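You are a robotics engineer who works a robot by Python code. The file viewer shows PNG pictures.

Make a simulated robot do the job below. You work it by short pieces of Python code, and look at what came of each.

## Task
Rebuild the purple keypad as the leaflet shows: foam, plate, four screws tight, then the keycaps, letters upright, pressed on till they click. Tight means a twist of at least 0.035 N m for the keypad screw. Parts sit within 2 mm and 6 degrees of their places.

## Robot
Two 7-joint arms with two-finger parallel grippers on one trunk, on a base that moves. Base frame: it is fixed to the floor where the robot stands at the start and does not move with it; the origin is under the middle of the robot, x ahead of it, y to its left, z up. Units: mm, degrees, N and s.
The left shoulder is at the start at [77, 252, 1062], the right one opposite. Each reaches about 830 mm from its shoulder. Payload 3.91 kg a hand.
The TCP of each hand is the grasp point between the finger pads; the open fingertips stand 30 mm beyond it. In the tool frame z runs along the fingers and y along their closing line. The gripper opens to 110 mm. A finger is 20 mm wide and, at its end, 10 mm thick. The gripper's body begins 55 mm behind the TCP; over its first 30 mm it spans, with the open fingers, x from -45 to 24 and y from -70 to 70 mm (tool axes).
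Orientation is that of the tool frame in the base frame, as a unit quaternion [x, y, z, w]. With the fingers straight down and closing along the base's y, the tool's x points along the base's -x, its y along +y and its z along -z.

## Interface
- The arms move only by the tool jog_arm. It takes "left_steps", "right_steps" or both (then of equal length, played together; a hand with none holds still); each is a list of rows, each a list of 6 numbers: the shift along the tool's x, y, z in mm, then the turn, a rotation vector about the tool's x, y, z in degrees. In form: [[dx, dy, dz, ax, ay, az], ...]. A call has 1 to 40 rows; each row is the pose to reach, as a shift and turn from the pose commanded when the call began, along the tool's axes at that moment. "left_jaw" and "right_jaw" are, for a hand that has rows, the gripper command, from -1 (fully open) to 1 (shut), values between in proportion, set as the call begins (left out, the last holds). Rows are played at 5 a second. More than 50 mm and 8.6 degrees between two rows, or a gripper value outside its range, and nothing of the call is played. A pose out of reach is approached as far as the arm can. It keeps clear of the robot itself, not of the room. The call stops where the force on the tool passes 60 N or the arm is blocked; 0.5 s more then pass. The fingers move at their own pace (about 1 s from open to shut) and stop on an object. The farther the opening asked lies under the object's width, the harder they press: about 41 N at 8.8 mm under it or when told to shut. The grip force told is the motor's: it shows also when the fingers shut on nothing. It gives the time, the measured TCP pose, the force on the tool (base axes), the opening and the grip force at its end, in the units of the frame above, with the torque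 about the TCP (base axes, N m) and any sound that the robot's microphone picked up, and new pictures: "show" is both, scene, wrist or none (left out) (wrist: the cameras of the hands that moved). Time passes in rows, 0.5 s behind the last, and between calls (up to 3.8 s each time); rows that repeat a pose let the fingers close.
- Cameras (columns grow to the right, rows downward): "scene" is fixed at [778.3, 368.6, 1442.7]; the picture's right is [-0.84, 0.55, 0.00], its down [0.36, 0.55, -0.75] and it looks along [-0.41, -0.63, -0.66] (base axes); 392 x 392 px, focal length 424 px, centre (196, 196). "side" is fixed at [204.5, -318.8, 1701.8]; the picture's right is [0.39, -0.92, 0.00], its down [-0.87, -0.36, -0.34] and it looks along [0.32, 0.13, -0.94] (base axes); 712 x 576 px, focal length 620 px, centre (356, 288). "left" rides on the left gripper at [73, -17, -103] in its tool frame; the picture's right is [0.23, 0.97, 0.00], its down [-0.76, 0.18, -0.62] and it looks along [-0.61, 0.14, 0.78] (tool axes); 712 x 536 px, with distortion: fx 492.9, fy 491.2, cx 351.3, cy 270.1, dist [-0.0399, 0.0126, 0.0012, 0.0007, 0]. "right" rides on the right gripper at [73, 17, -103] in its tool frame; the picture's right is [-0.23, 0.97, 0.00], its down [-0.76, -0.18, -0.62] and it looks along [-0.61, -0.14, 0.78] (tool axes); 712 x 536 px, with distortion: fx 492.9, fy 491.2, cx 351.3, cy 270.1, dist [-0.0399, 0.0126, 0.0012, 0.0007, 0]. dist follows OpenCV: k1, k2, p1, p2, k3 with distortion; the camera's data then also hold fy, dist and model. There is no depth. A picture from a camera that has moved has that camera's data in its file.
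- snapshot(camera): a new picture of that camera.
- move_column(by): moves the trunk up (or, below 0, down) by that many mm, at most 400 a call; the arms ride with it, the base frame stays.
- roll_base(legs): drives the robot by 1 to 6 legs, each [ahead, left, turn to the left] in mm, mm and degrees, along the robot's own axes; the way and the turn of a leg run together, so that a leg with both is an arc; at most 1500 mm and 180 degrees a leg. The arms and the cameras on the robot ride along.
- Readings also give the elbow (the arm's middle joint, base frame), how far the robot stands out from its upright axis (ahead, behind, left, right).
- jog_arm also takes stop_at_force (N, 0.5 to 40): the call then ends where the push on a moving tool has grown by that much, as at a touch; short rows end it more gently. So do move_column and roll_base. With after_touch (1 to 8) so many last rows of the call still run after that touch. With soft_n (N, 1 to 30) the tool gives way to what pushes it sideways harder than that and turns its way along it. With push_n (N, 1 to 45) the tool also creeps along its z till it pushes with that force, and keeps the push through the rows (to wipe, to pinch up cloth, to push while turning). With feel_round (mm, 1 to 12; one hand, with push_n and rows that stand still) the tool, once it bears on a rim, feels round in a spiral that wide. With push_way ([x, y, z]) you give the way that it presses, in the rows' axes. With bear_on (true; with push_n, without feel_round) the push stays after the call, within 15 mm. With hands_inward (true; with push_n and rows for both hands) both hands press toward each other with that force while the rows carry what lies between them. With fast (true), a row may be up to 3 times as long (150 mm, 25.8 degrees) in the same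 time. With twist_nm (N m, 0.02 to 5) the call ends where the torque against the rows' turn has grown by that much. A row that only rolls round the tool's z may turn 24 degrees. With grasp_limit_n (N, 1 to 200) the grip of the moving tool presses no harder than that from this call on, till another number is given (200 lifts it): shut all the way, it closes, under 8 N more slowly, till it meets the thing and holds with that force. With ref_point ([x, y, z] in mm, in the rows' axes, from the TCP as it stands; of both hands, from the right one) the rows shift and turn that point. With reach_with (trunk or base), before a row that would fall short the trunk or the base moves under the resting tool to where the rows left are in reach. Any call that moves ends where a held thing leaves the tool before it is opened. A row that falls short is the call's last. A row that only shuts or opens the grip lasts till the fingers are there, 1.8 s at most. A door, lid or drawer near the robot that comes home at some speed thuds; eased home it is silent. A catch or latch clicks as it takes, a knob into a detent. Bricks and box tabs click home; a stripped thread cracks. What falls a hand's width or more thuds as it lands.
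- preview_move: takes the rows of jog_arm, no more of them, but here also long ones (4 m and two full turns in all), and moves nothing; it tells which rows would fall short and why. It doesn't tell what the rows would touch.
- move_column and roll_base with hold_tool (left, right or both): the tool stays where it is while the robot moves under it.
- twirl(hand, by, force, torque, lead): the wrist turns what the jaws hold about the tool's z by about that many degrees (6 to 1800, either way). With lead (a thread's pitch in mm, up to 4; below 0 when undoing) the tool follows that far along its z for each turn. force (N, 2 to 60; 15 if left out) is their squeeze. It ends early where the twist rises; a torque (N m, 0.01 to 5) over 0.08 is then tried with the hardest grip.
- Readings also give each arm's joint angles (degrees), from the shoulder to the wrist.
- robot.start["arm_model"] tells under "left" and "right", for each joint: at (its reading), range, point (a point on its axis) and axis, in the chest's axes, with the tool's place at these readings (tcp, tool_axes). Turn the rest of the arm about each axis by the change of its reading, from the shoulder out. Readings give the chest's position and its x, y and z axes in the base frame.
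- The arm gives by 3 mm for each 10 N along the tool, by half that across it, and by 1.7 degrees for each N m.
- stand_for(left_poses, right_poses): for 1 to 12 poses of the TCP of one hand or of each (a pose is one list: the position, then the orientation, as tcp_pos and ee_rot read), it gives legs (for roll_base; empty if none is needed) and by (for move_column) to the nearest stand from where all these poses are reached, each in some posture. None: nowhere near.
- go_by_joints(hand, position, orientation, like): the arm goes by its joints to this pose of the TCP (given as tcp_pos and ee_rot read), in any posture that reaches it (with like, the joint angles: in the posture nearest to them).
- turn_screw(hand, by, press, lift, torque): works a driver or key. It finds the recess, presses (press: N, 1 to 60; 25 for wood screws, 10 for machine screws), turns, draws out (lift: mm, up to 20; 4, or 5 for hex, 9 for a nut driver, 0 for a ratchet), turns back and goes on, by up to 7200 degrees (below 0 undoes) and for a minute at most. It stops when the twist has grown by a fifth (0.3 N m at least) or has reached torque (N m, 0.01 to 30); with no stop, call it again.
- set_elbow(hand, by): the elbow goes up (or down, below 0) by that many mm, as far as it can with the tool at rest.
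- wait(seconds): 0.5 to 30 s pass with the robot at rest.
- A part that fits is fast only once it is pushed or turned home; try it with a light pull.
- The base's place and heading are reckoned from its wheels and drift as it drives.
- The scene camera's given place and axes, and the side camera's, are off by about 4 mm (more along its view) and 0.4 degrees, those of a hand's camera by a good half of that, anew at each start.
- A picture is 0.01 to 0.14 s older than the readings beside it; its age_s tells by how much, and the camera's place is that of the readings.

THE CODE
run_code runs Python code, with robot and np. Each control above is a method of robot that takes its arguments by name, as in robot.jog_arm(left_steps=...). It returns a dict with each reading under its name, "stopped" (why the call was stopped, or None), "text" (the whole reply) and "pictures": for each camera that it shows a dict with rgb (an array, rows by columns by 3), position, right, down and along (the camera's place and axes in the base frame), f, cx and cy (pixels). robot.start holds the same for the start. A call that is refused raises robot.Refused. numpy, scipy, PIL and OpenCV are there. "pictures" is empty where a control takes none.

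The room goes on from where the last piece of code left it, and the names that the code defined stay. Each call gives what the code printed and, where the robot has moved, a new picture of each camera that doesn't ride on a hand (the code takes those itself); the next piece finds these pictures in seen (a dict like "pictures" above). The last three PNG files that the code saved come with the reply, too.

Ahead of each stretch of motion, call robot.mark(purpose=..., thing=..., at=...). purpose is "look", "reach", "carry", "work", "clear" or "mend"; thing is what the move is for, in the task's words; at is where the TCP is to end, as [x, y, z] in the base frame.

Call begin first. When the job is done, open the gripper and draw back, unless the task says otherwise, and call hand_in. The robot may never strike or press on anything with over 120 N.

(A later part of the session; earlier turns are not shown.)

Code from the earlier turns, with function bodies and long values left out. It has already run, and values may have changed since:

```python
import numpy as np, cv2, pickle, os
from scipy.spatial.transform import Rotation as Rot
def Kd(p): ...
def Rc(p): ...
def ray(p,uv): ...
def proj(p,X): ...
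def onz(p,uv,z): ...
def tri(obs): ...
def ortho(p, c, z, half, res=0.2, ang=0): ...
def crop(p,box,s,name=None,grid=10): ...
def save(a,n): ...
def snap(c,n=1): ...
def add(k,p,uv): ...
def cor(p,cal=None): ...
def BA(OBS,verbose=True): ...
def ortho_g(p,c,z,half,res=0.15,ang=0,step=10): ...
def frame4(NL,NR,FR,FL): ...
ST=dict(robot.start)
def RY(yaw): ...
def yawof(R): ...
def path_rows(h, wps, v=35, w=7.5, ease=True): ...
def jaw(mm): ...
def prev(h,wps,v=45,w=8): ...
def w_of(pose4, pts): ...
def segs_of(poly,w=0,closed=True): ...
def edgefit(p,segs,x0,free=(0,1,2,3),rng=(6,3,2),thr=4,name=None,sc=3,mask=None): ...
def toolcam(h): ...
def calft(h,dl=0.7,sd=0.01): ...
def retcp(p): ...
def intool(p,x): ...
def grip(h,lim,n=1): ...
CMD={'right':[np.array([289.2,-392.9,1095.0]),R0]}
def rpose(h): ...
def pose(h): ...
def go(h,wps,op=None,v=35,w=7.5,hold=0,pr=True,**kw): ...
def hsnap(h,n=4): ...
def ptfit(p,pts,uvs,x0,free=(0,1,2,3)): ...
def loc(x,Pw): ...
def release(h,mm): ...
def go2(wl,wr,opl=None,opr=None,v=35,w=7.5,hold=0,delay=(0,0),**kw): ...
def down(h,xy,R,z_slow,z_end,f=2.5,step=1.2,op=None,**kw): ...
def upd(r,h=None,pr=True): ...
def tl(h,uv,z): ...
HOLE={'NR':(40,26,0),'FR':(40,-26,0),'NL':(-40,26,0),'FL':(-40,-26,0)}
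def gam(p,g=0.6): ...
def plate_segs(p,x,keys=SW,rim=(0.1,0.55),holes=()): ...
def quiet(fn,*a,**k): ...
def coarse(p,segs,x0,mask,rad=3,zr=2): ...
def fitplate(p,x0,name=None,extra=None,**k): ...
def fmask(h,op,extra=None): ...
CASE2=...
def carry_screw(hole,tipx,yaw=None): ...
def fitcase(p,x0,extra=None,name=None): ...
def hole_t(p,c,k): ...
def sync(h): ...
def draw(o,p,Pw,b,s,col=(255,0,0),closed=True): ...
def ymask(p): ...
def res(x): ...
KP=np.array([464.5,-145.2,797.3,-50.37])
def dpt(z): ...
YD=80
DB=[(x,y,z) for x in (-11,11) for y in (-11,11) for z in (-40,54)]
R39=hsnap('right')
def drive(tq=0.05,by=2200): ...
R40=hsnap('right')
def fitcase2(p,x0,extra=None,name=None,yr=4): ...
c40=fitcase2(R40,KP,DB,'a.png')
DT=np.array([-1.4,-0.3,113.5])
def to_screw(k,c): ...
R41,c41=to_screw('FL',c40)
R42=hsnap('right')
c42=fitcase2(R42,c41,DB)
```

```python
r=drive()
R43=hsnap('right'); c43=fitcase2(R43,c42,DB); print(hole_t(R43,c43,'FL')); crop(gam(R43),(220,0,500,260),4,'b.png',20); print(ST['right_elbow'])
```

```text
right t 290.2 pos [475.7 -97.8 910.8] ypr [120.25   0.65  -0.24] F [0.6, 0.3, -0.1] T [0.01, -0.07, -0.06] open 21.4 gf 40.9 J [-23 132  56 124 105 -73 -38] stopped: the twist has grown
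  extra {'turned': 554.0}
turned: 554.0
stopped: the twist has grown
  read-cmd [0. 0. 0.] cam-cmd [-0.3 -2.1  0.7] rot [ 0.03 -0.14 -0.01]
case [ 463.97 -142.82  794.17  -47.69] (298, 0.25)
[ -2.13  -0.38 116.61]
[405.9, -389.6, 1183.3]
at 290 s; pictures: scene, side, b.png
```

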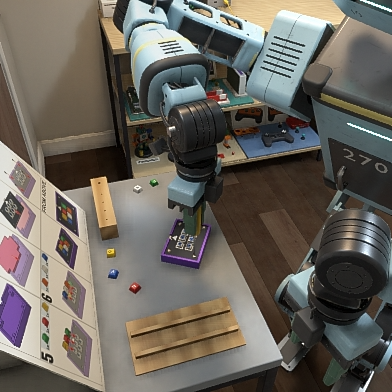

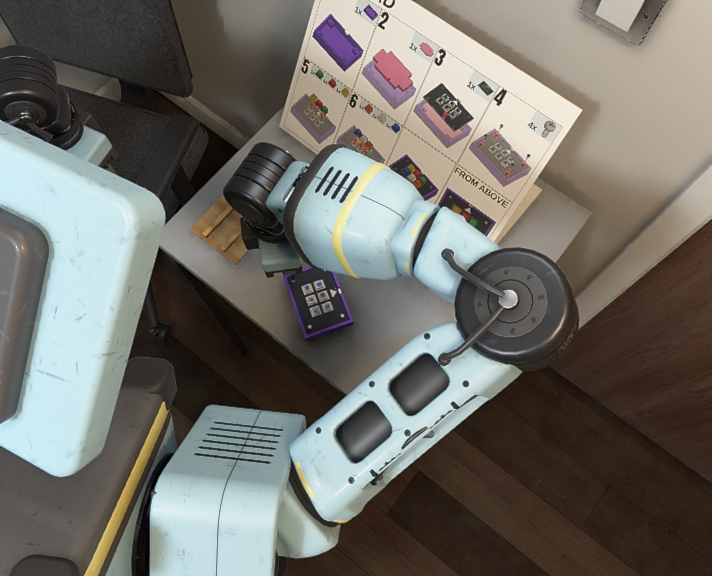

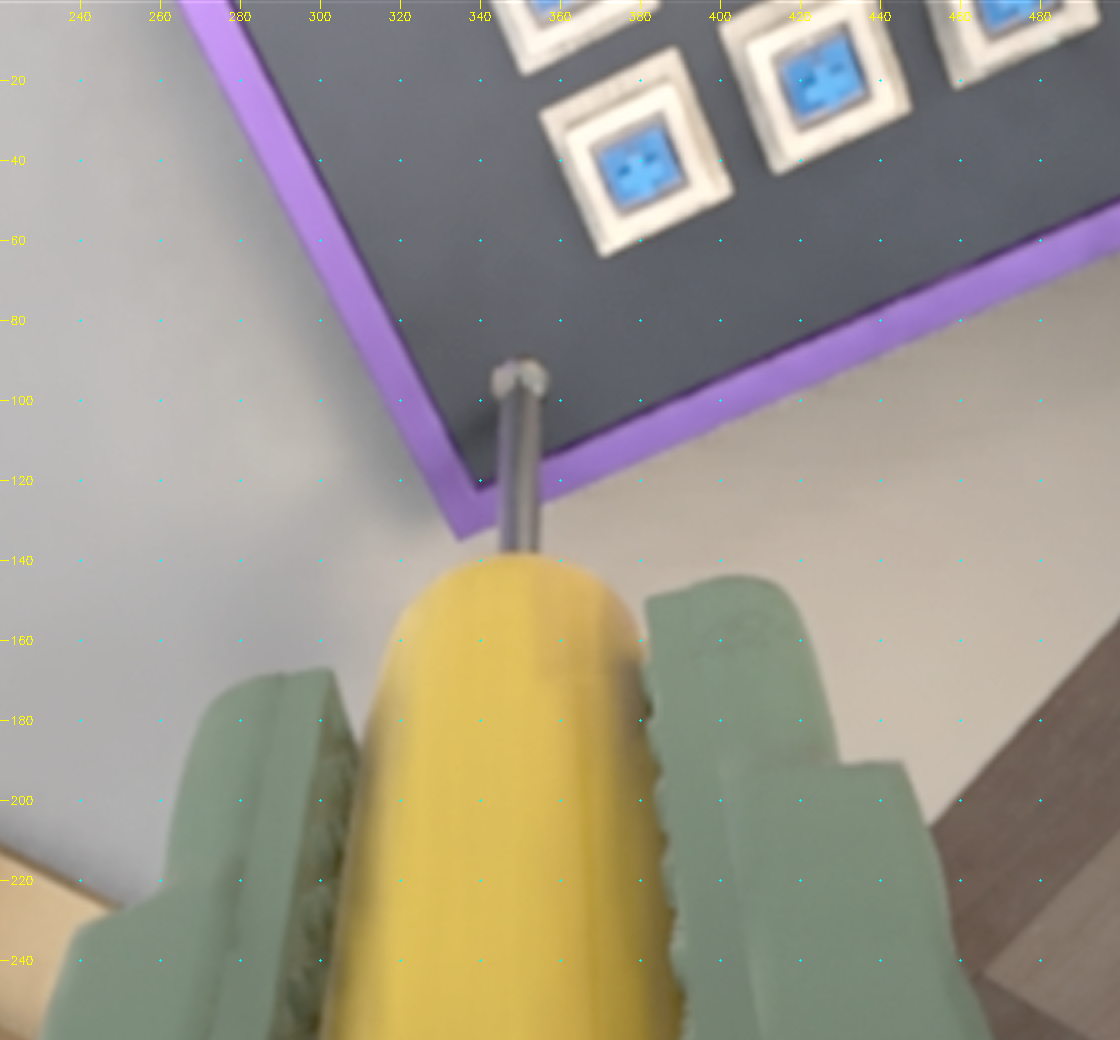

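```python
YD=95
c=c43.copy(); c[2]=796.4; c[:2]+=pose('right')[1].apply([0.6,0.1,0])[:2]
R44,c44=to_screw('NL',c)
```

```text
right t 292.0 pos [ 512.9 -138.6  919.7] ypr [95.11  0.    0.  ] F [-0.2, -0.3, -0.3] T [0.01, -0.01, -0.01] open 21.4 gf 41.3 J [-20 127  53 118 107 -76 -24] stopped: None
  extra {"right joints allow a turn about the tool's z of": [210.0, -150.0]}
  read-cmd [ 1.8 -1.5 -0.2] cam-cmd [ 0.3 -1.  -0.6] rot [-0.11  0.03  0.06]
case [ 463.27 -142.13  796.12  -47.7 ] (433, 0.25)
hole [ -2.73   0.5  123.78] tip [ -1.4  -0.3 113.5]
at 292 s; pictures: scene, side, a.png
```

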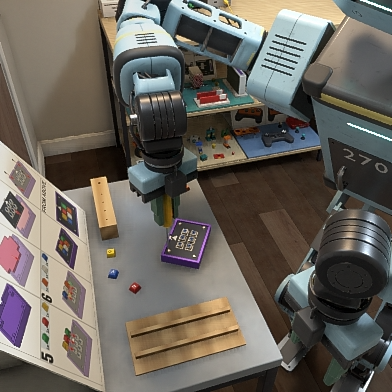

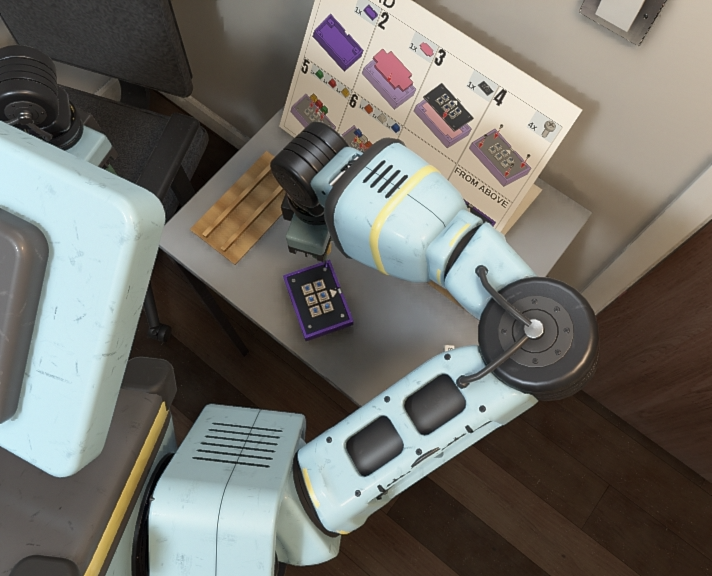

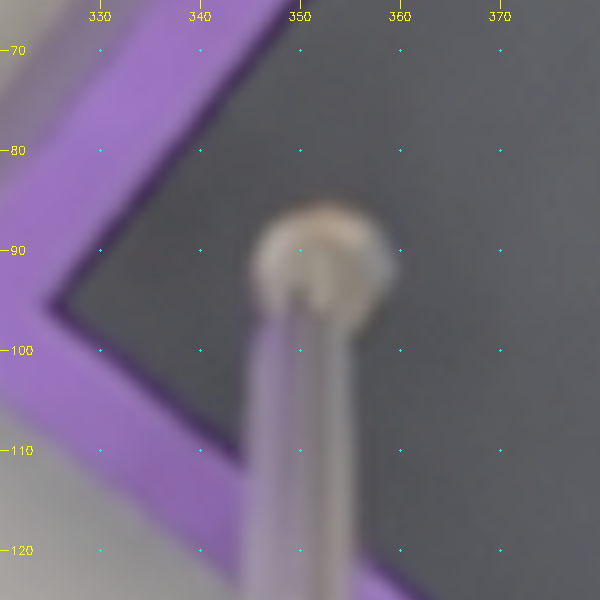

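```python
def drive_full(k,c):
    robot.mark(purpose='work',thing='screw',at=[float(v) for v in pose('right')[0]-[0,0,9]])
    r=drive(); P_=hsnap('right'); c=fitcase2(P_,c,DB); h_=hole_t(P_,c,k); print(h_)
    extra=[k_ for k_ in r if k_ not in robot.start and k_!='turned']
    if not r['stopped'] and not extra and r['turned']>500 and np.linalg.norm((h_-DT)[:2])<1.8:
        r=drive(); P_=hsnap('right'); c=fitcase2(P_,c,DB); print(hole_t(P_,c,k))
    crop(gam(P_),(220,0,500,260),4,'b.png',20); return P_,c
R45,c45=drive_full('NL',c44)
```

```text
right t 351.8 pos [ 510.3 -136.9  918. ] ypr [-77.34   0.39   0.13] F [-0.8, 0.6, -0.7] T [-0.01, -0.02, 0.0] open 21.4 gf 41.3 J [ -2 143  25 118 123 -54 139] stopped: None
  extra {'turned': 393.0}
turned: 393.0
  read-cmd [0. 0. 0.] cam-cmd [ 0.8  0.1 -0.9] rot [-0.    0.03 -0.01]
case [ 464.2  -148.42  797.06  -43.22] (523, 0.21)
[ -1.06  -0.08 120.94]
at 352 s; pictures: scene, side, b.png
```

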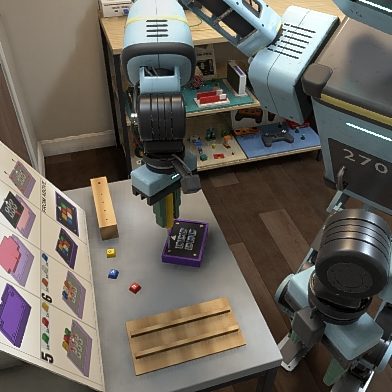

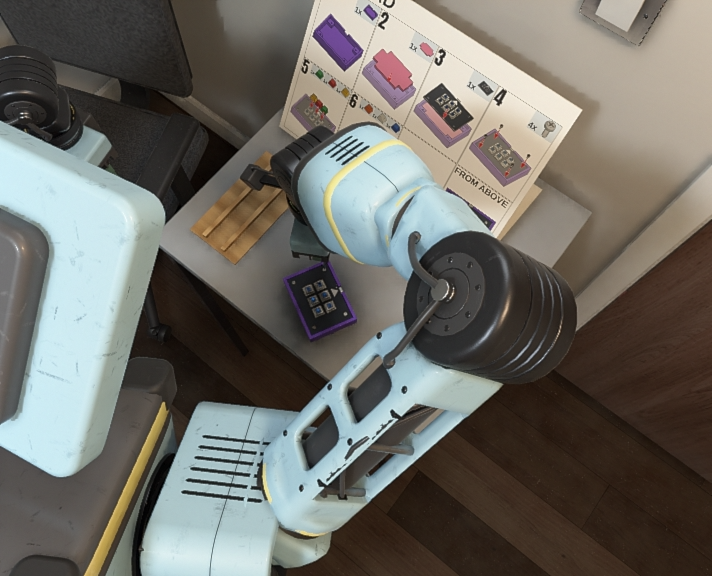

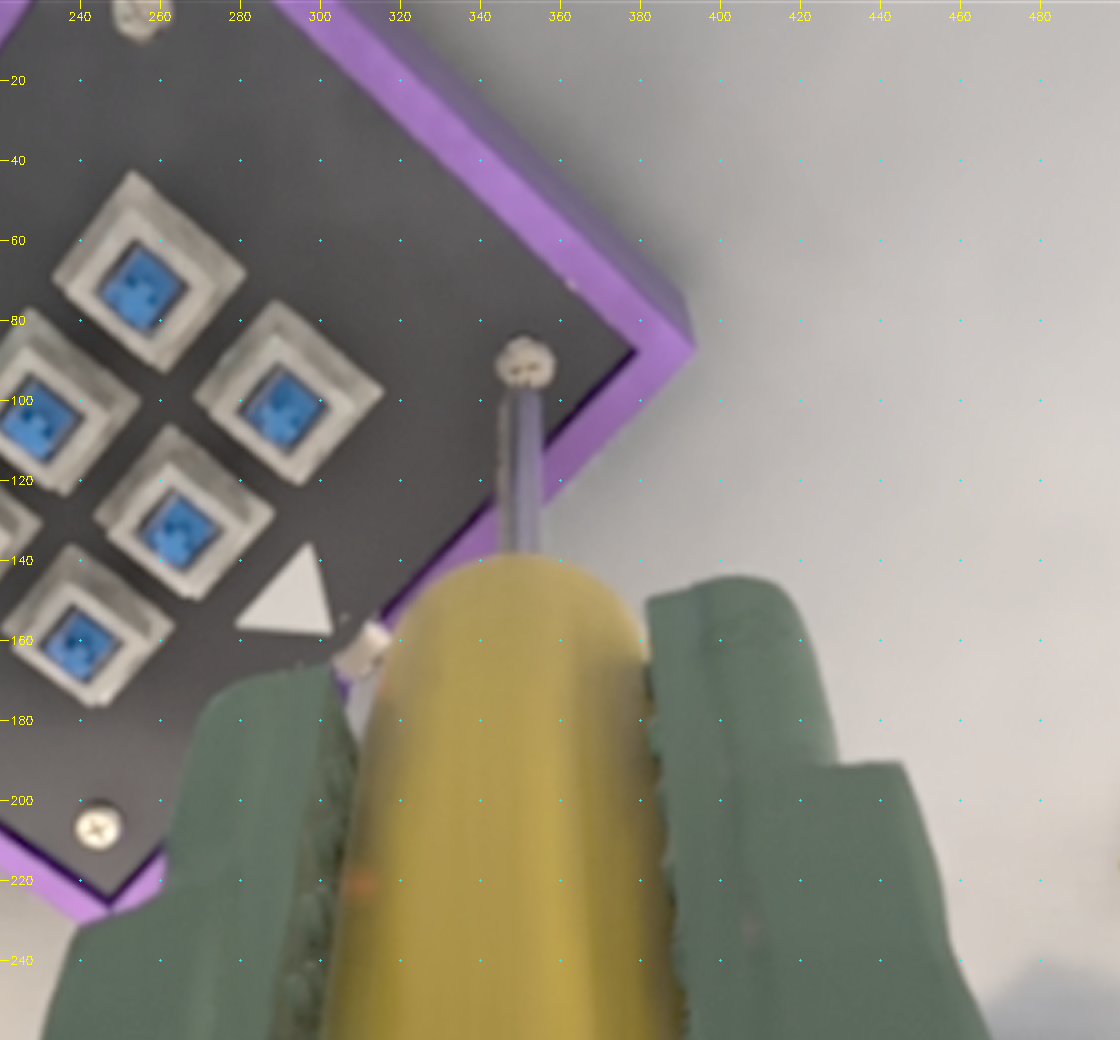

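```python
r=drive()
R46=hsnap('right'); c46=fitcase2(R46,c45,DB); print(hole_t(R46,c46,'NL')); crop(gam(R46),(220,0,500,260),4,'b.png',20)
```

```text
right t 394.1 pos [ 511.1 -136.8  911. ] ypr [149.98   0.83   0.01] F [0.4, 0.4, 0.5] T [-0.06, 0.01, -0.07] open 21.4 gf 41.0 J [-20 128  51 119 105 -74 -77] stopped: the twist has grown
  extra {'turned': 875.0}
turned: 875.0
stopped: the twist has grown
  read-cmd [0. 0. 0.] cam-cmd [-2.   0.7 -1.3] rot [ 0.03 -0.02 -0.03]
case [ 465.18 -148.    797.46  -43.21] (495, 0.13)
[ -1.36  -0.36 113.53]
at 394 s; pictures: scene, side, b.png
```

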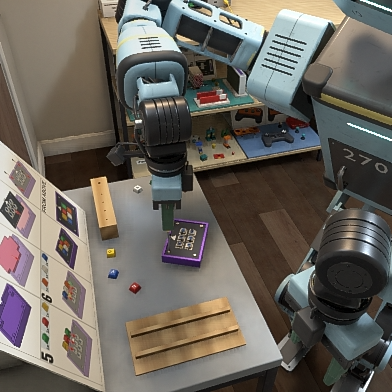

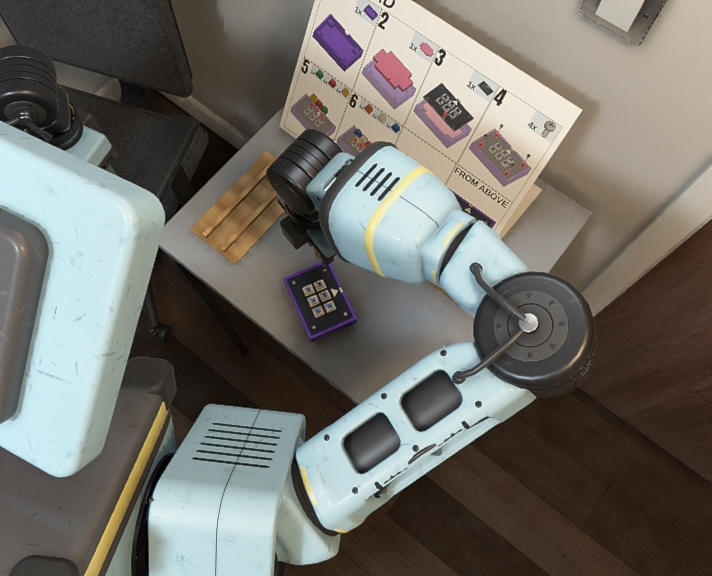

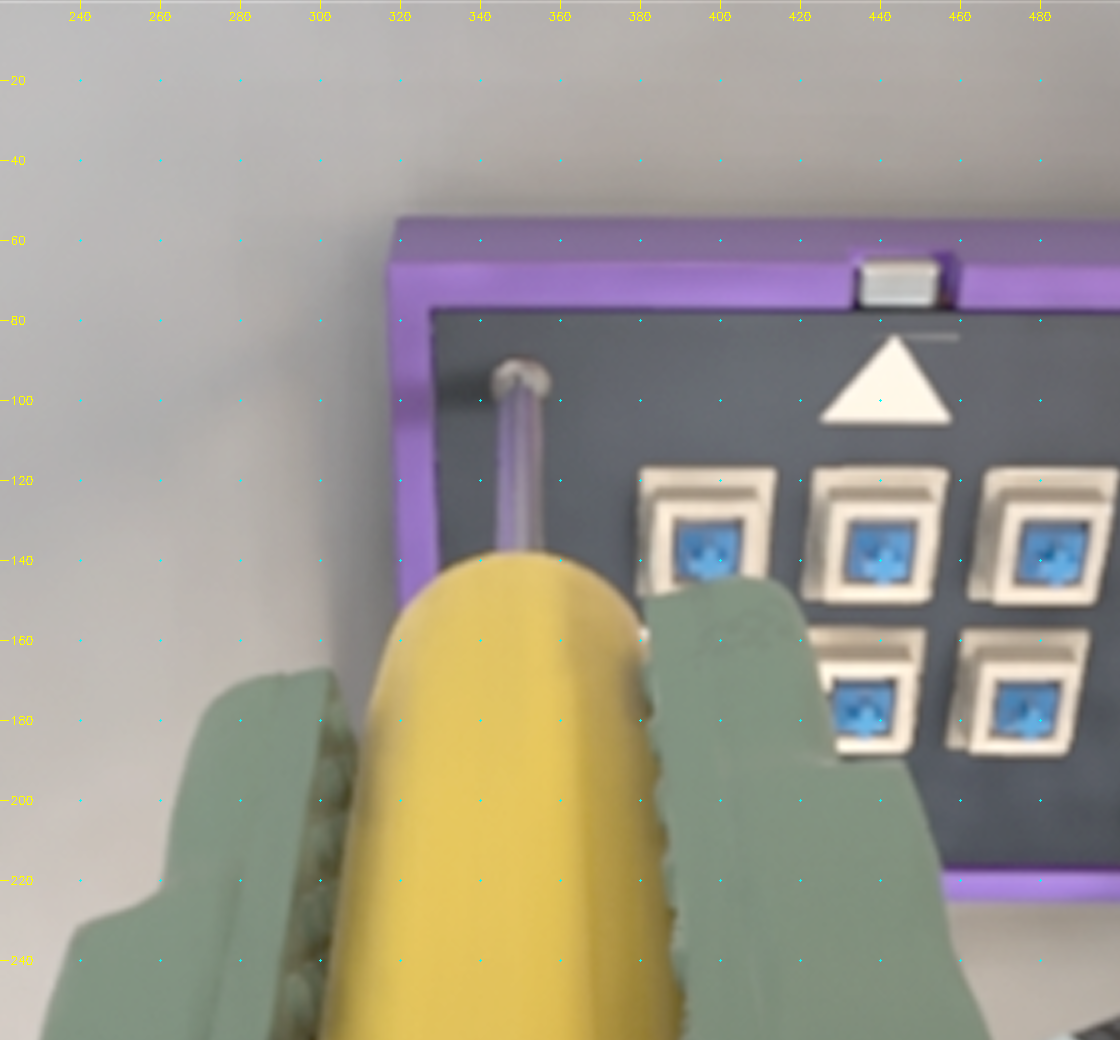

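```python
def tq(n=8):
    T=[];F=[]
    for i in range(n):
        r=upd(robot.wait(seconds=0.5),pr=False); T.append(r['right_torque']); F.append(r['right_mean force'])
    T=np.array(T); print('T',T.mean(0).round(3),'+-',(T.std(0)/np.sqrt(n)).round(3),'F',np.mean(F,0).round(2),T[:,2]); return T.mean(0)
tq(8); print(ST['text'][-300:])
```

```text
T [-0.001  0.015 -0.019] +- [0.009 0.007 0.007] F [-0.05 -0.08  0.16] [ 0.   -0.06 -0.01  0.    0.   -0.03 -0.04 -0.01]
.5, -77.1]
right_elbow: [390.9, -407.8, 1181.1]
trunk travel left (down, up): [-323.0, 191.0]
robot x, y, heading: [-0.7, -0.5, 15.7]
stands out: [567.0, 312.0, 414.0, 578.0]
chest position: [57.8, 18.4, 1072.2]
chest axes: [[0.8126, 0.2307, -0.5353], [-0.2731, 0.962, 0.0], [0.5149, 0.1462, 0.8447]]
at 398 s; pictures: scene, side
```

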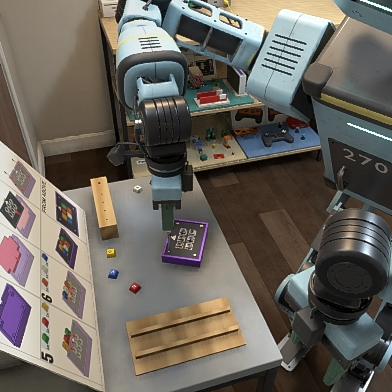

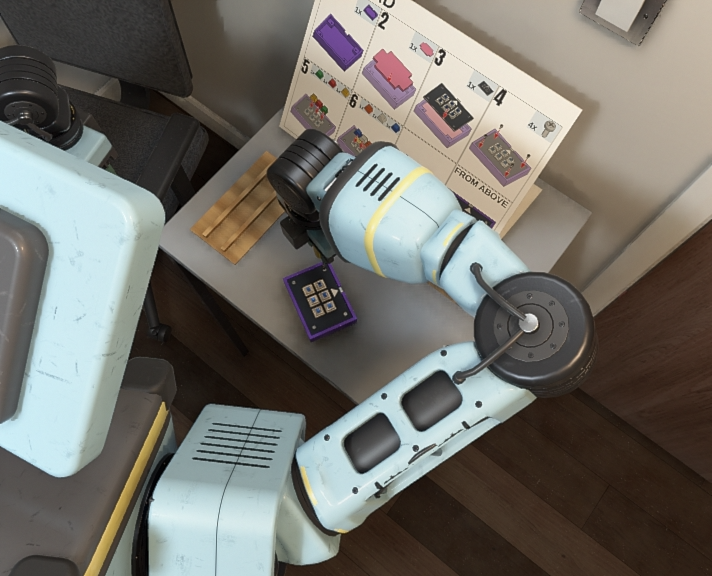

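```python
def twist(a,pre=3):
    rows=[[0]*6]*pre+[[0,0,0,0,0,float(x)] for x in np.arange(2,a+.1,2)]; rows+=[rows[-1]]
    r=upd(robot.jog_arm(right_steps=rows,push_n=10,bear_on=True,ref_point=[float(v) for v in DT]),'right'); CMD['right']=list(rpose('right')); return r
r=twist(6,5); tq(10)
R47=hsnap('right'); c47=fitcase2(R47,c46,DB,yr=2); print(hole_t(R47,c47,'NL'))
```

```text
right t 400.3 pos [ 511.4 -136.4  910.8] ypr [144.25   0.9    0.19] F [-1.9, -1.3, 10.9] T [-0.11, 0.13, 0.01] open 21.4 gf 41.0 J [-20 128  51 119 106 -73 -72] stopped: None
  extra {'right_still pressing with': 10, "right joints allow a turn about the tool's z of": [250.0, -100.0]}
T [-0.049  0.163 -0.005] +- [0.008 0.011 0.006] F [-1.52 -0.44  8.77] [-0.01 -0.03  0.01  0.01  0.02 -0.01 -0.01 -0.04  0.02 -0.01]
  read-cmd [0.2 0.6 0.9] cam-cmd [-2.   0.2 -0.3] rot [ 0.11  0.18 -0.04]
case [ 465.16 -148.04  796.9   -43.13] (525, 0.25)
[ -1.6   -0.25 113.89]
at 405 s; pictures: scene, side
```

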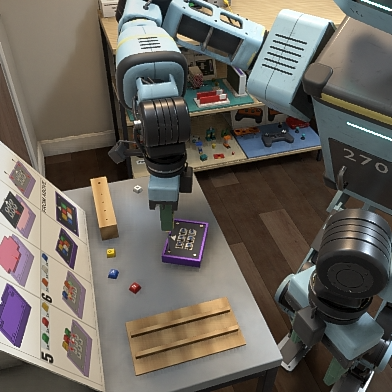

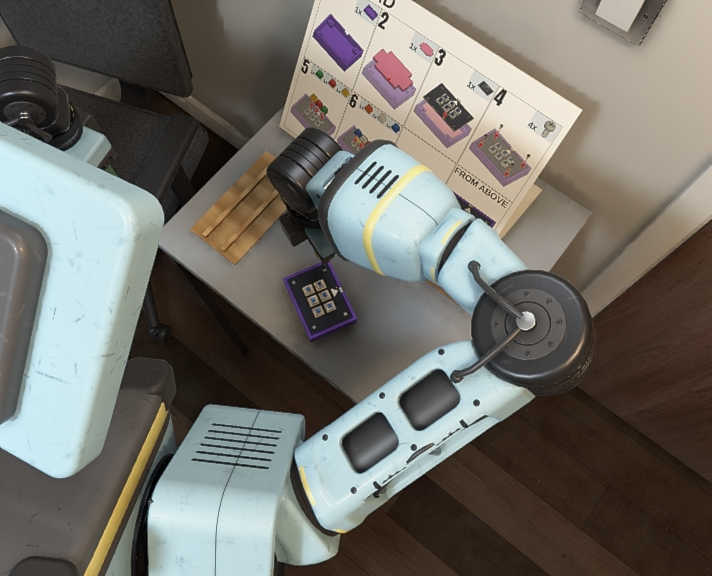

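```python
def twist(a,pre=1,st=2):
    rows=[[0]*6]*pre+[[0,0,0,0,0,float(x)] for x in np.arange(st,a+.1,st)]
    r=upd(robot.jog_arm(right_steps=rows,push_n=10,bear_on=True,ref_point=[float(v) for v in DT]),'right'); CMD['right']=list(rpose('right')); return r
r=twist(8); tq(8)
R47=hsnap('right'); c47=fitcase2(R47,c46,DB,yr=2); print(hole_t(R47,c47,'NL'))
```

```text
right t 406.9 pos [ 511.5 -136.1  911.7] ypr [136.67   0.72  -0.04] F [-0.7, -0.8, 10.9] T [-0.11, 0.22, 0.05] open 21.4 gf 40.6 J [-19 128  50 118 106 -73 -64] stopped: None
  extra {'right_still pressing with': 10, "right joints allow a turn about the tool's z of": [240.0, -110.0]}
T [-0.1    0.149  0.016] +- [0.006 0.01  0.006] F [-1.4  -0.84 10.55] [ 0.03  0.01  0.01  0.03 -0.02  0.03  0.02  0.02]
  read-cmd [0. 0. 0.] cam-cmd [-2.5 -0.7 -0.8] rot [ 0.06  0.04 -0.23]
case [ 465.43 -147.35  798.26  -42.94] (578, 0.25)
[ -1.5   -0.3  113.43]
at 411 s; pictures: scene, side
```

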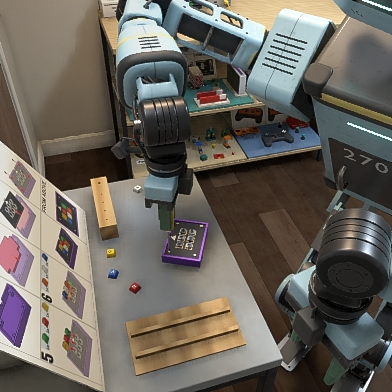

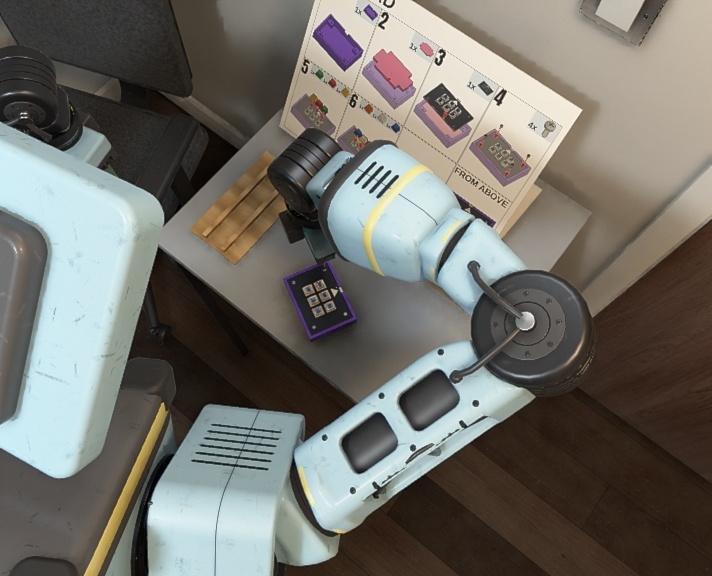

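```python
r=twist(6); tq(8)
R47=hsnap('right'); c47=fitcase2(R47,c46,DB,yr=2); print(hole_t(R47,c47,'NL'))
```

```text
right t 412.1 pos [ 511.1 -135.4  911.7] ypr [130.46   1.23  -0.06] F [-1.2, -0.8, 9.3] T [-0.11, 0.02, 0.08] open 21.4 gf 40.4 J [-19 129  49 119 106 -72 -58] stopped: None
  extra {'right_still pressing with': 10, "right joints allow a turn about the tool's z of": [240.0, -110.0]}
T [-0.07   0.073  0.038] +- [0.006 0.004 0.007] F [-0.54 -0.61  8.94] [0.07 0.04 0.05 0.06 0.03 0.02 0.02 0.01]
  read-cmd [-0.1  0.   0. ] cam-cmd [-2.3  1.  -0.6] rot [ 0.01  0.15 -0.17]
case [ 465.69 -147.33  798.16  -42.99] (546, 0.38)
[ -1.57  -0.29 113.53]
at 416 s; pictures: scene, side
```

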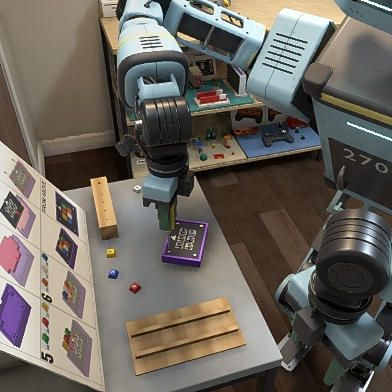

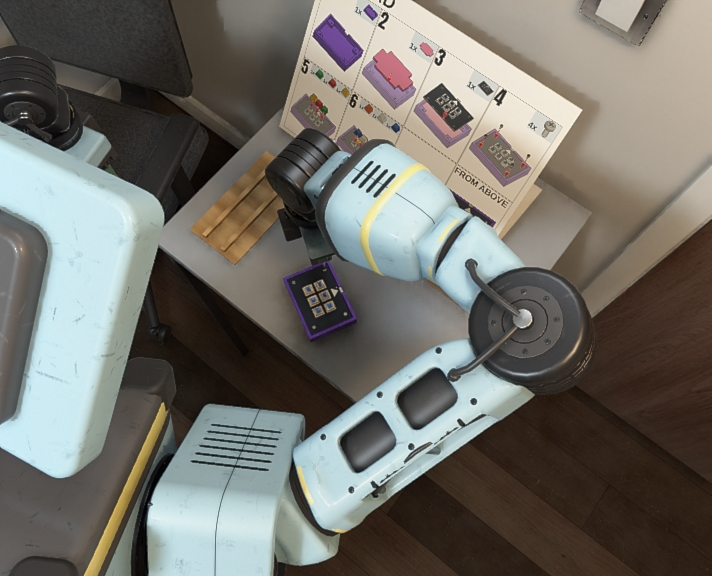

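```python
r=twist(2,0); tq(6)
R48=hsnap('right'); save(np.hstack([crop(gam(P_),(300,80,400,220),4.5) for P_ in (R46,R47,R48)]),'a.png')
```

```text
right t 416.7 pos [ 511.8 -135.9  911.7] ypr [128.67   0.72   0.17] F [-0.4, -0.1, 9.7] T [-0.06, 0.03, 0.1] open 21.4 gf 41.0 J [-19 129  49 118 107 -72 -57] stopped: None
  extra {'right_still pressing with': 10, "right joints allow a turn about the tool's z of": [240.0, -120.0]}
T [-0.065  0.055  0.033] +- [0.007 0.008 0.01 ] F [-0.55 -0.52  8.88] [0.04 0.01 0.01 0.04 0.08 0.02]
  read-cmd [-0.1  0.1  0. ] cam-cmd [-2.3  0.1 -1.3] rot [ 0.04  0.01 -0.29]
at 420 s; pictures: scene, side, a.png
```

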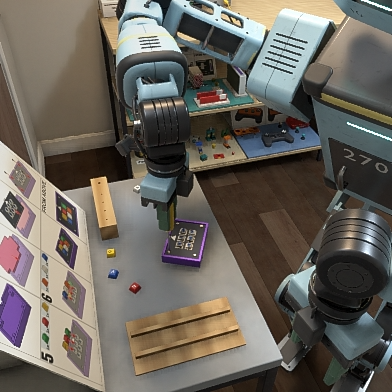

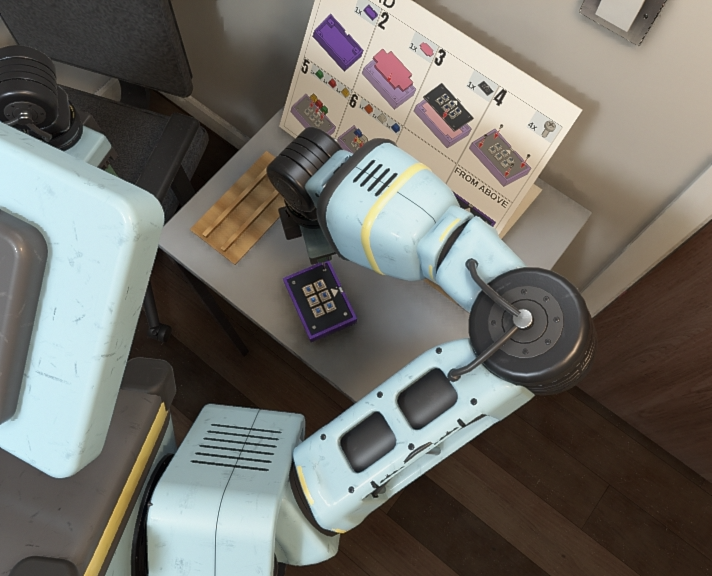

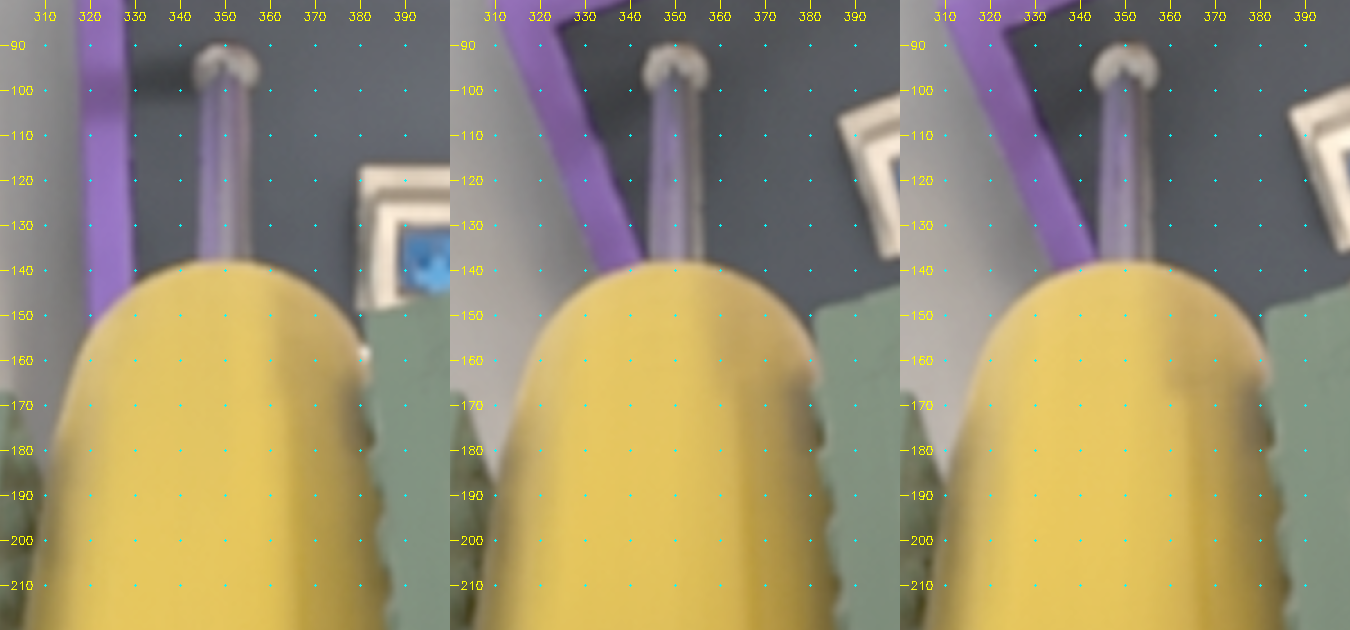

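```python
CMD['right'][0][2]-=2.5
def to_screw(k,c,unw=0):
    t=w_of(c,HOLE[k])-RY(YD).apply(DT*[1,1,0]); t[2]=c[2]+DT[2]+4.5+5.5
    robot.mark(purpose='reach',thing='screw',at=[float(v) for v in t])
    p,R=pose('right'); d=(t-p)*[1,1,0]; d/=np.linalg.norm(d); R=R*Rot.from_euler('z',-unw,degrees=True)
    r=go('right',[(p+[0,0,3],R),(p+[0,0,11],R),(np.r_[p[:2],t[2]+12]+d*5,R),(t+[0,0,12]-d*5,YD),(t+[0,0,5],YD),(t,YD)],v=14,w=8,hold=1)
    P_=hsnap('right',10); c2=fitcase2(P_,c,DB,yr=0); print('hole',hole_t(P_,c2,k),'tip',DT); crop(gam(P_),(320,65,380,125),10,'a.png')
    return P_,c2
YD=110
c=c47.copy(); c[2]=797.6
R49,c49=to_screw('FR',c,8)
crop(gam(R49),(100,0,560,340),3,'b.png',20)
```

```text
right t 422.3 pos [ 419.1 -160.9  918.1] ypr [109.47  -0.1   -0.35] F [0.6, 0.3, -0.3] T [0.0, 0.01, 0.01] open 21.4 gf 41.3 J [ -9 120  46 138 105 -74 -27] stopped: None
  extra {"right joints allow a turn about the tool's z of": [210.0, -140.0]}
  read-cmd [-0.5 -0.6 -3. ] cam-cmd [-2.  -0.3 -4.2] rot [ 0.17 -0.25 -0.56]
case [ 465.89 -146.69  799.75  -42.64] (503, 0.24)
hole [ -1.64  -0.68 121.35] tip [ -1.4  -0.3 113.5]
at 422 s; pictures: scene, side, a.png, b.png
```

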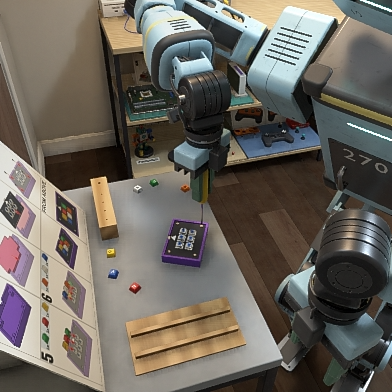

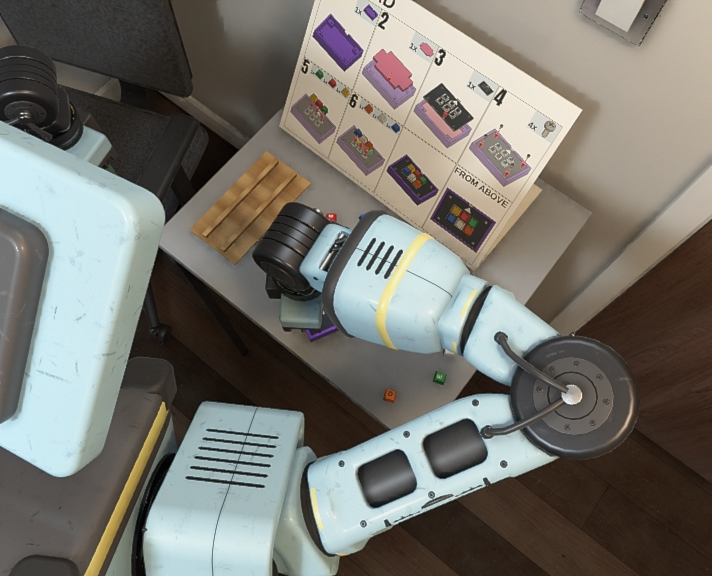

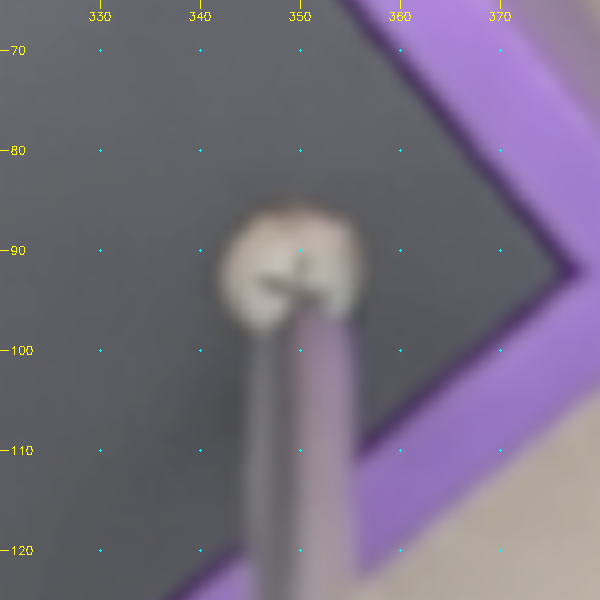

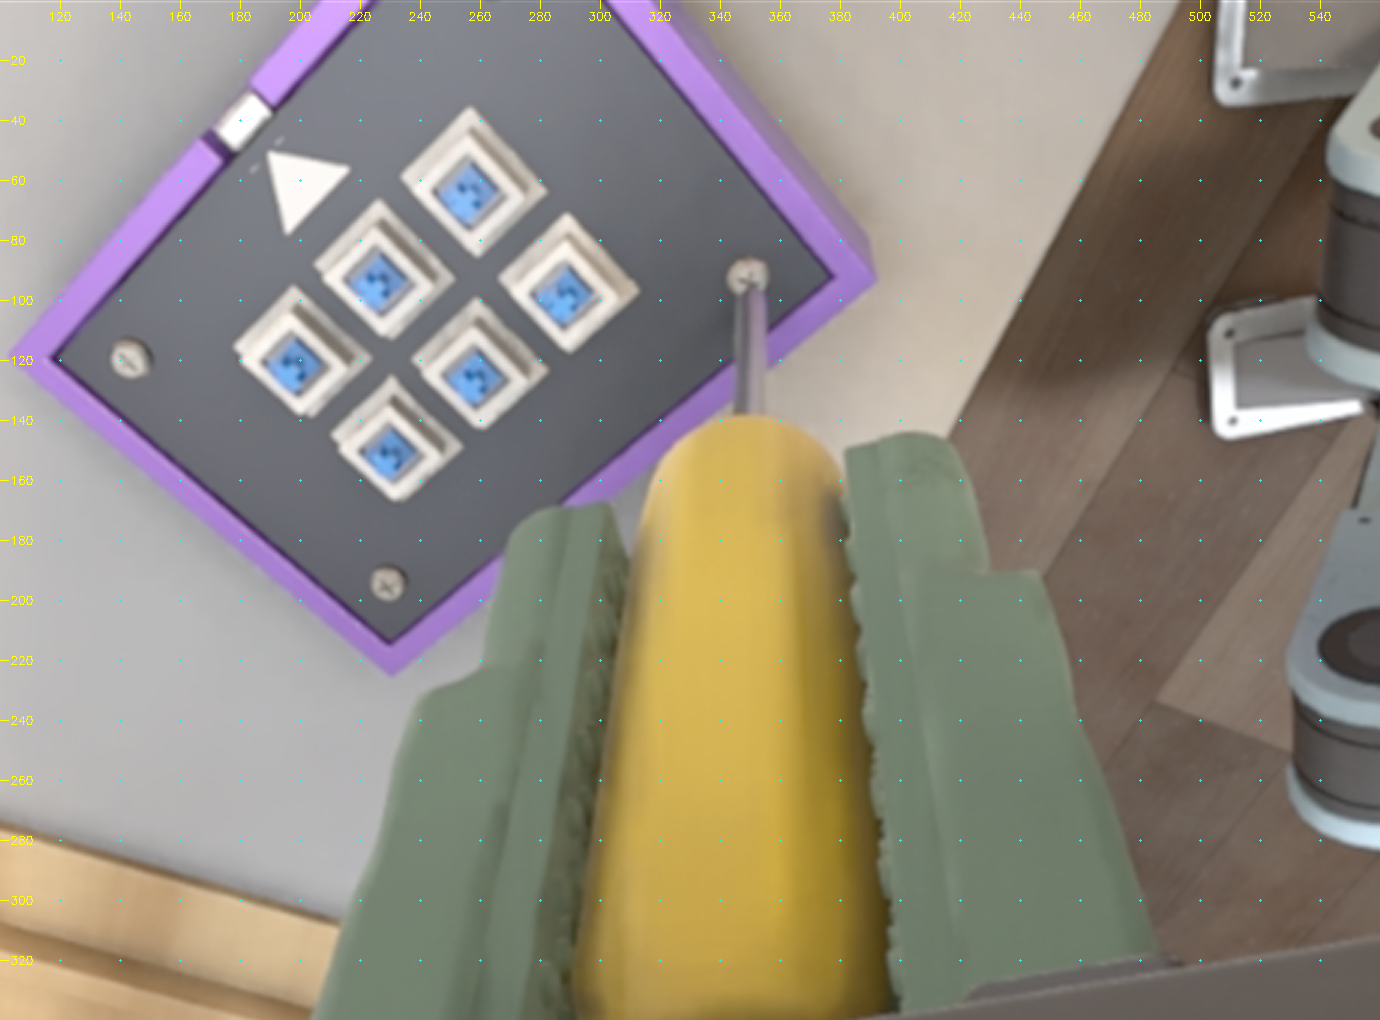

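```python
c=c49.copy(); c[:3]+=[-1.2,-0.5,-3]
R50,c50=drive_full('FR',c)
def headview(P_,c,k,hh=2.4):
    o=ortho(cor(P_),w_of(c,HOLE[k]),c[2]+hh,4.5,0.025,c[3]).astype(float); m=o[110:250,110:250]; lo,hi=np.percentile(m,0.5),np.percentile(m,99.5)
    return np.clip((o-lo)/(hi-lo)*220+20,0,255).astype(np.uint8)
save(np.vstack([np.hstack([headview(R49,c49,'NL'),headview(R49,c49,'FL'),headview(R45,c45,'NR'),headview(R42,c42,'NR')]),np.hstack([headview(R46,c46,'NR'),headview(R47,c47,'NR'),headview(R44,c44,'FL'),headview(R45,c45,'FL')])]),'a.png')
```

```text
right t 479.0 pos [ 417.7 -159.8  917.1] ypr [-59.59   0.43   0.28] F [0.2, 0.0, 0.3] T [0.0, -0.04, 0.04] open 21.4 gf 41.4 J [ 11 140  18 138 118 -50 132] stopped: None
  extra {'turned': 978.0}
turned: 978.0
  read-cmd [0. 0. 0.] cam-cmd [-0.1  0.6 -0.6] rot [-0.01  0.08 -0.06]
case [ 464.92 -147.77  796.13  -42.08] (518, 0.25)
[ -1.67   0.25 120.96]
right t 501.2 pos [ 417.1 -159.5  909.6] ypr [-30.27   0.07   0.69] F [-0.7, 0.1, -1.3] T [-0.03, 0.0, 0.01] open 21.4 gf 41.3 J [  7 135  22 139 112 -54 107] stopped: the twist has grown
  extra {'turned': 504.0}
turned: 504.0
stopped: the twist has grown
  read-cmd [0. 0. 0.] cam-cmd [-0.9 -0.1  0.8] rot [-0.09 -0.19 -0.06]
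case [ 465.26 -147.09  795.05  -42.14] (499, 0.13)
[ -1.8   -0.18 114.55]
at 501 s; pictures: scene, side, b.png, a.png
```

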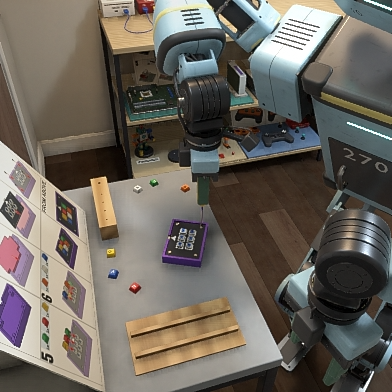

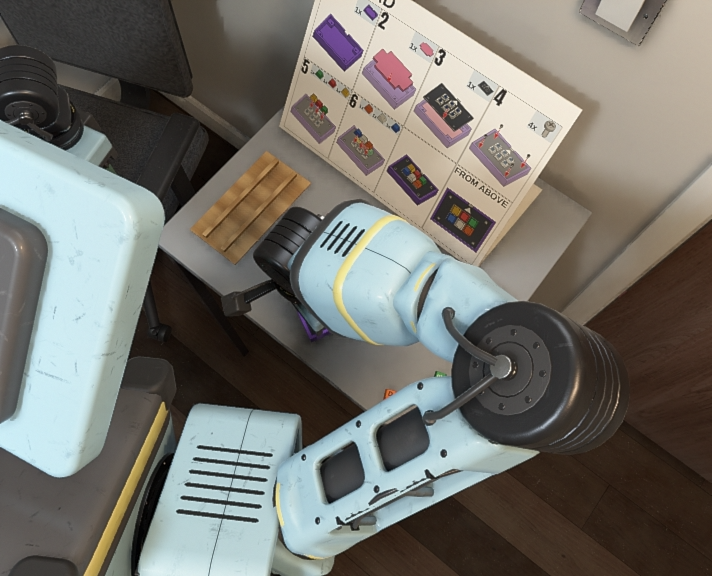

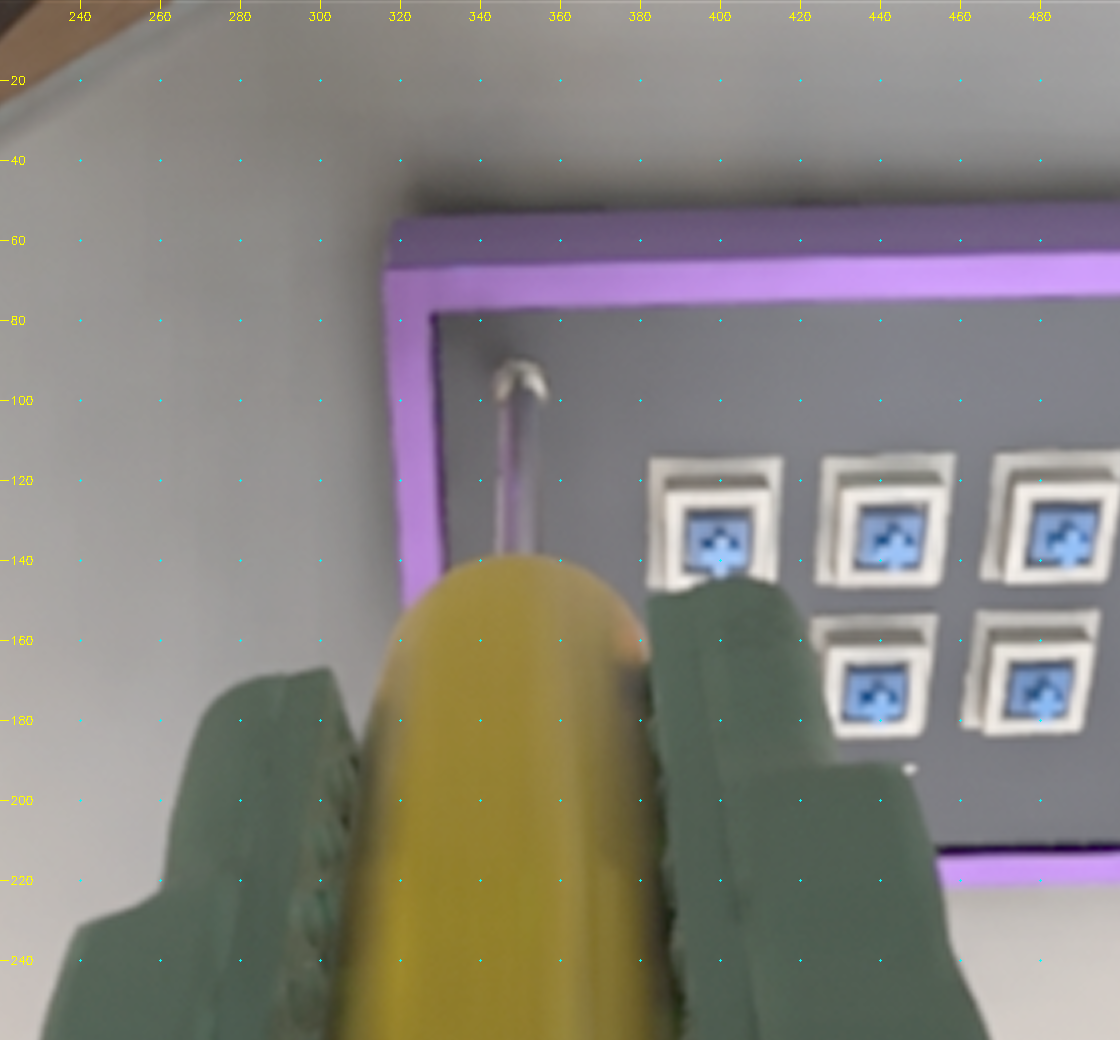

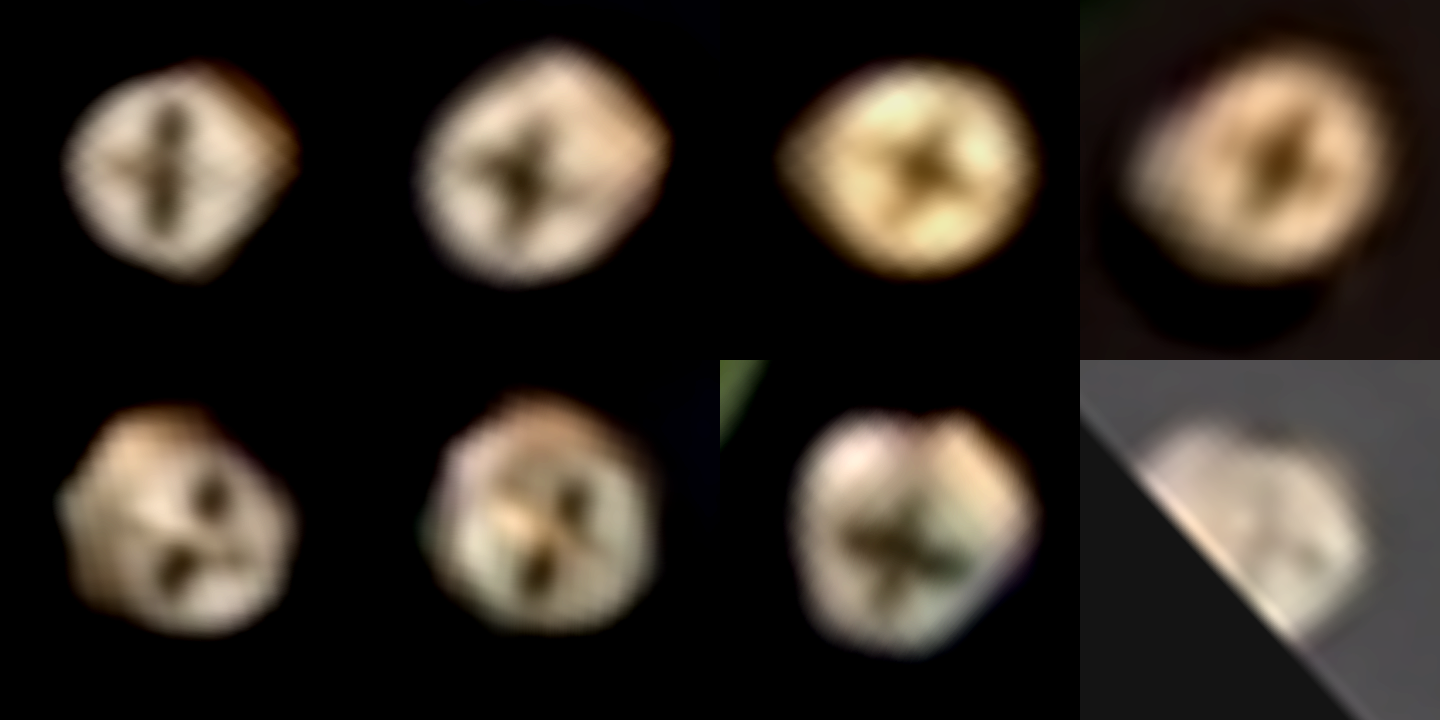

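```python
r=twist(3,6,1.5)
Ts=[r['right_torque'][2]]
for i in range(5):
    r=twist(1,0,1); Ts.append(r['right_torque'][2])
    if np.mean(Ts[-2:])>0.09: break
print(Ts)
```

```text
right t 503.1 pos [ 417.3 -159.1  911.2] ypr [-32.77  -0.2    0.54] F [-1.6, -1.0, 9.0] T [-0.09, 0.03, 0.02] open 21.4 gf 40.9 J [  7 136  22 139 112 -53 109] stopped: None
  extra {'right_still pressing with': 10, "right joints allow a turn about the tool's z of": [70.0, -290.0]}
right t 503.6 pos [ 417.7 -159.1  911.2] ypr [-34.19  -0.15   0.29] F [0.6, -1.2, 7.4] T [-0.14, 0.04, -0.02] open 21.4 gf 41.2 J [  7 136  22 138 113 -53 110] stopped: None
  extra {'right_still pressing with': 10, "right joints allow a turn about the tool's z of": [70.0, -290.0]}
right t 504.1 pos [ 416.2 -158.   910.7] ypr [-35.02  -0.16   1.01] F [-0.5, -0.8, 10.9] T [-0.06, 0.06, -0.01] open 21.4 gf 40.7 J [  8 136  22 139 112 -53 112] stopped: None
  extra {'right_still pressing with': 10, "right joints allow a turn about the tool's z of": [60.0, -290.0]}
right t 504.5 pos [ 418.4 -159.3  911.8] ypr [-35.89   0.25   0.76] F [-1.2, 0.4, 9.2] T [-0.1, 0.08, 0.05] open 21.4 gf 40.8 J [  8 136  22 138 113 -53 111] stopped: None
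  extra {'right_still pressing with': 10, "right joints allow a turn about the tool's z of": [60.0, -290.0]}
right t 505.0 pos [ 418.5 -159.2  911.8] ypr [-36.72   0.47   0.69] F [-0.8, -0.7, 10.6] T [-0.08, 0.15, 0.05] open 21.4 gf 41.2 J [  7 136  21 138 113 -53 112] stopped: None
  extra {'right_still pressing with': 10, "right joints allow a turn about the tool's z of": [60.0, -290.0]}
right t 505.6 pos [ 417.8 -159.4  911.4] ypr [-38.17   0.19   0.54] F [-0.3, -1.5, 7.8] T [-0.03, 0.12, 0.03] open 21.4 gf 40.9 J [  8 136  21 139 113 -52 114] stopped: None
  extra {'right_still pressing with': 10, "right joints allow a turn about the tool's z of": [60.0, -290.0]}
[0.02, -0.02, -0.01, 0.05, 0.05, 0.03]
at 506 s; pictures: scene, side
```

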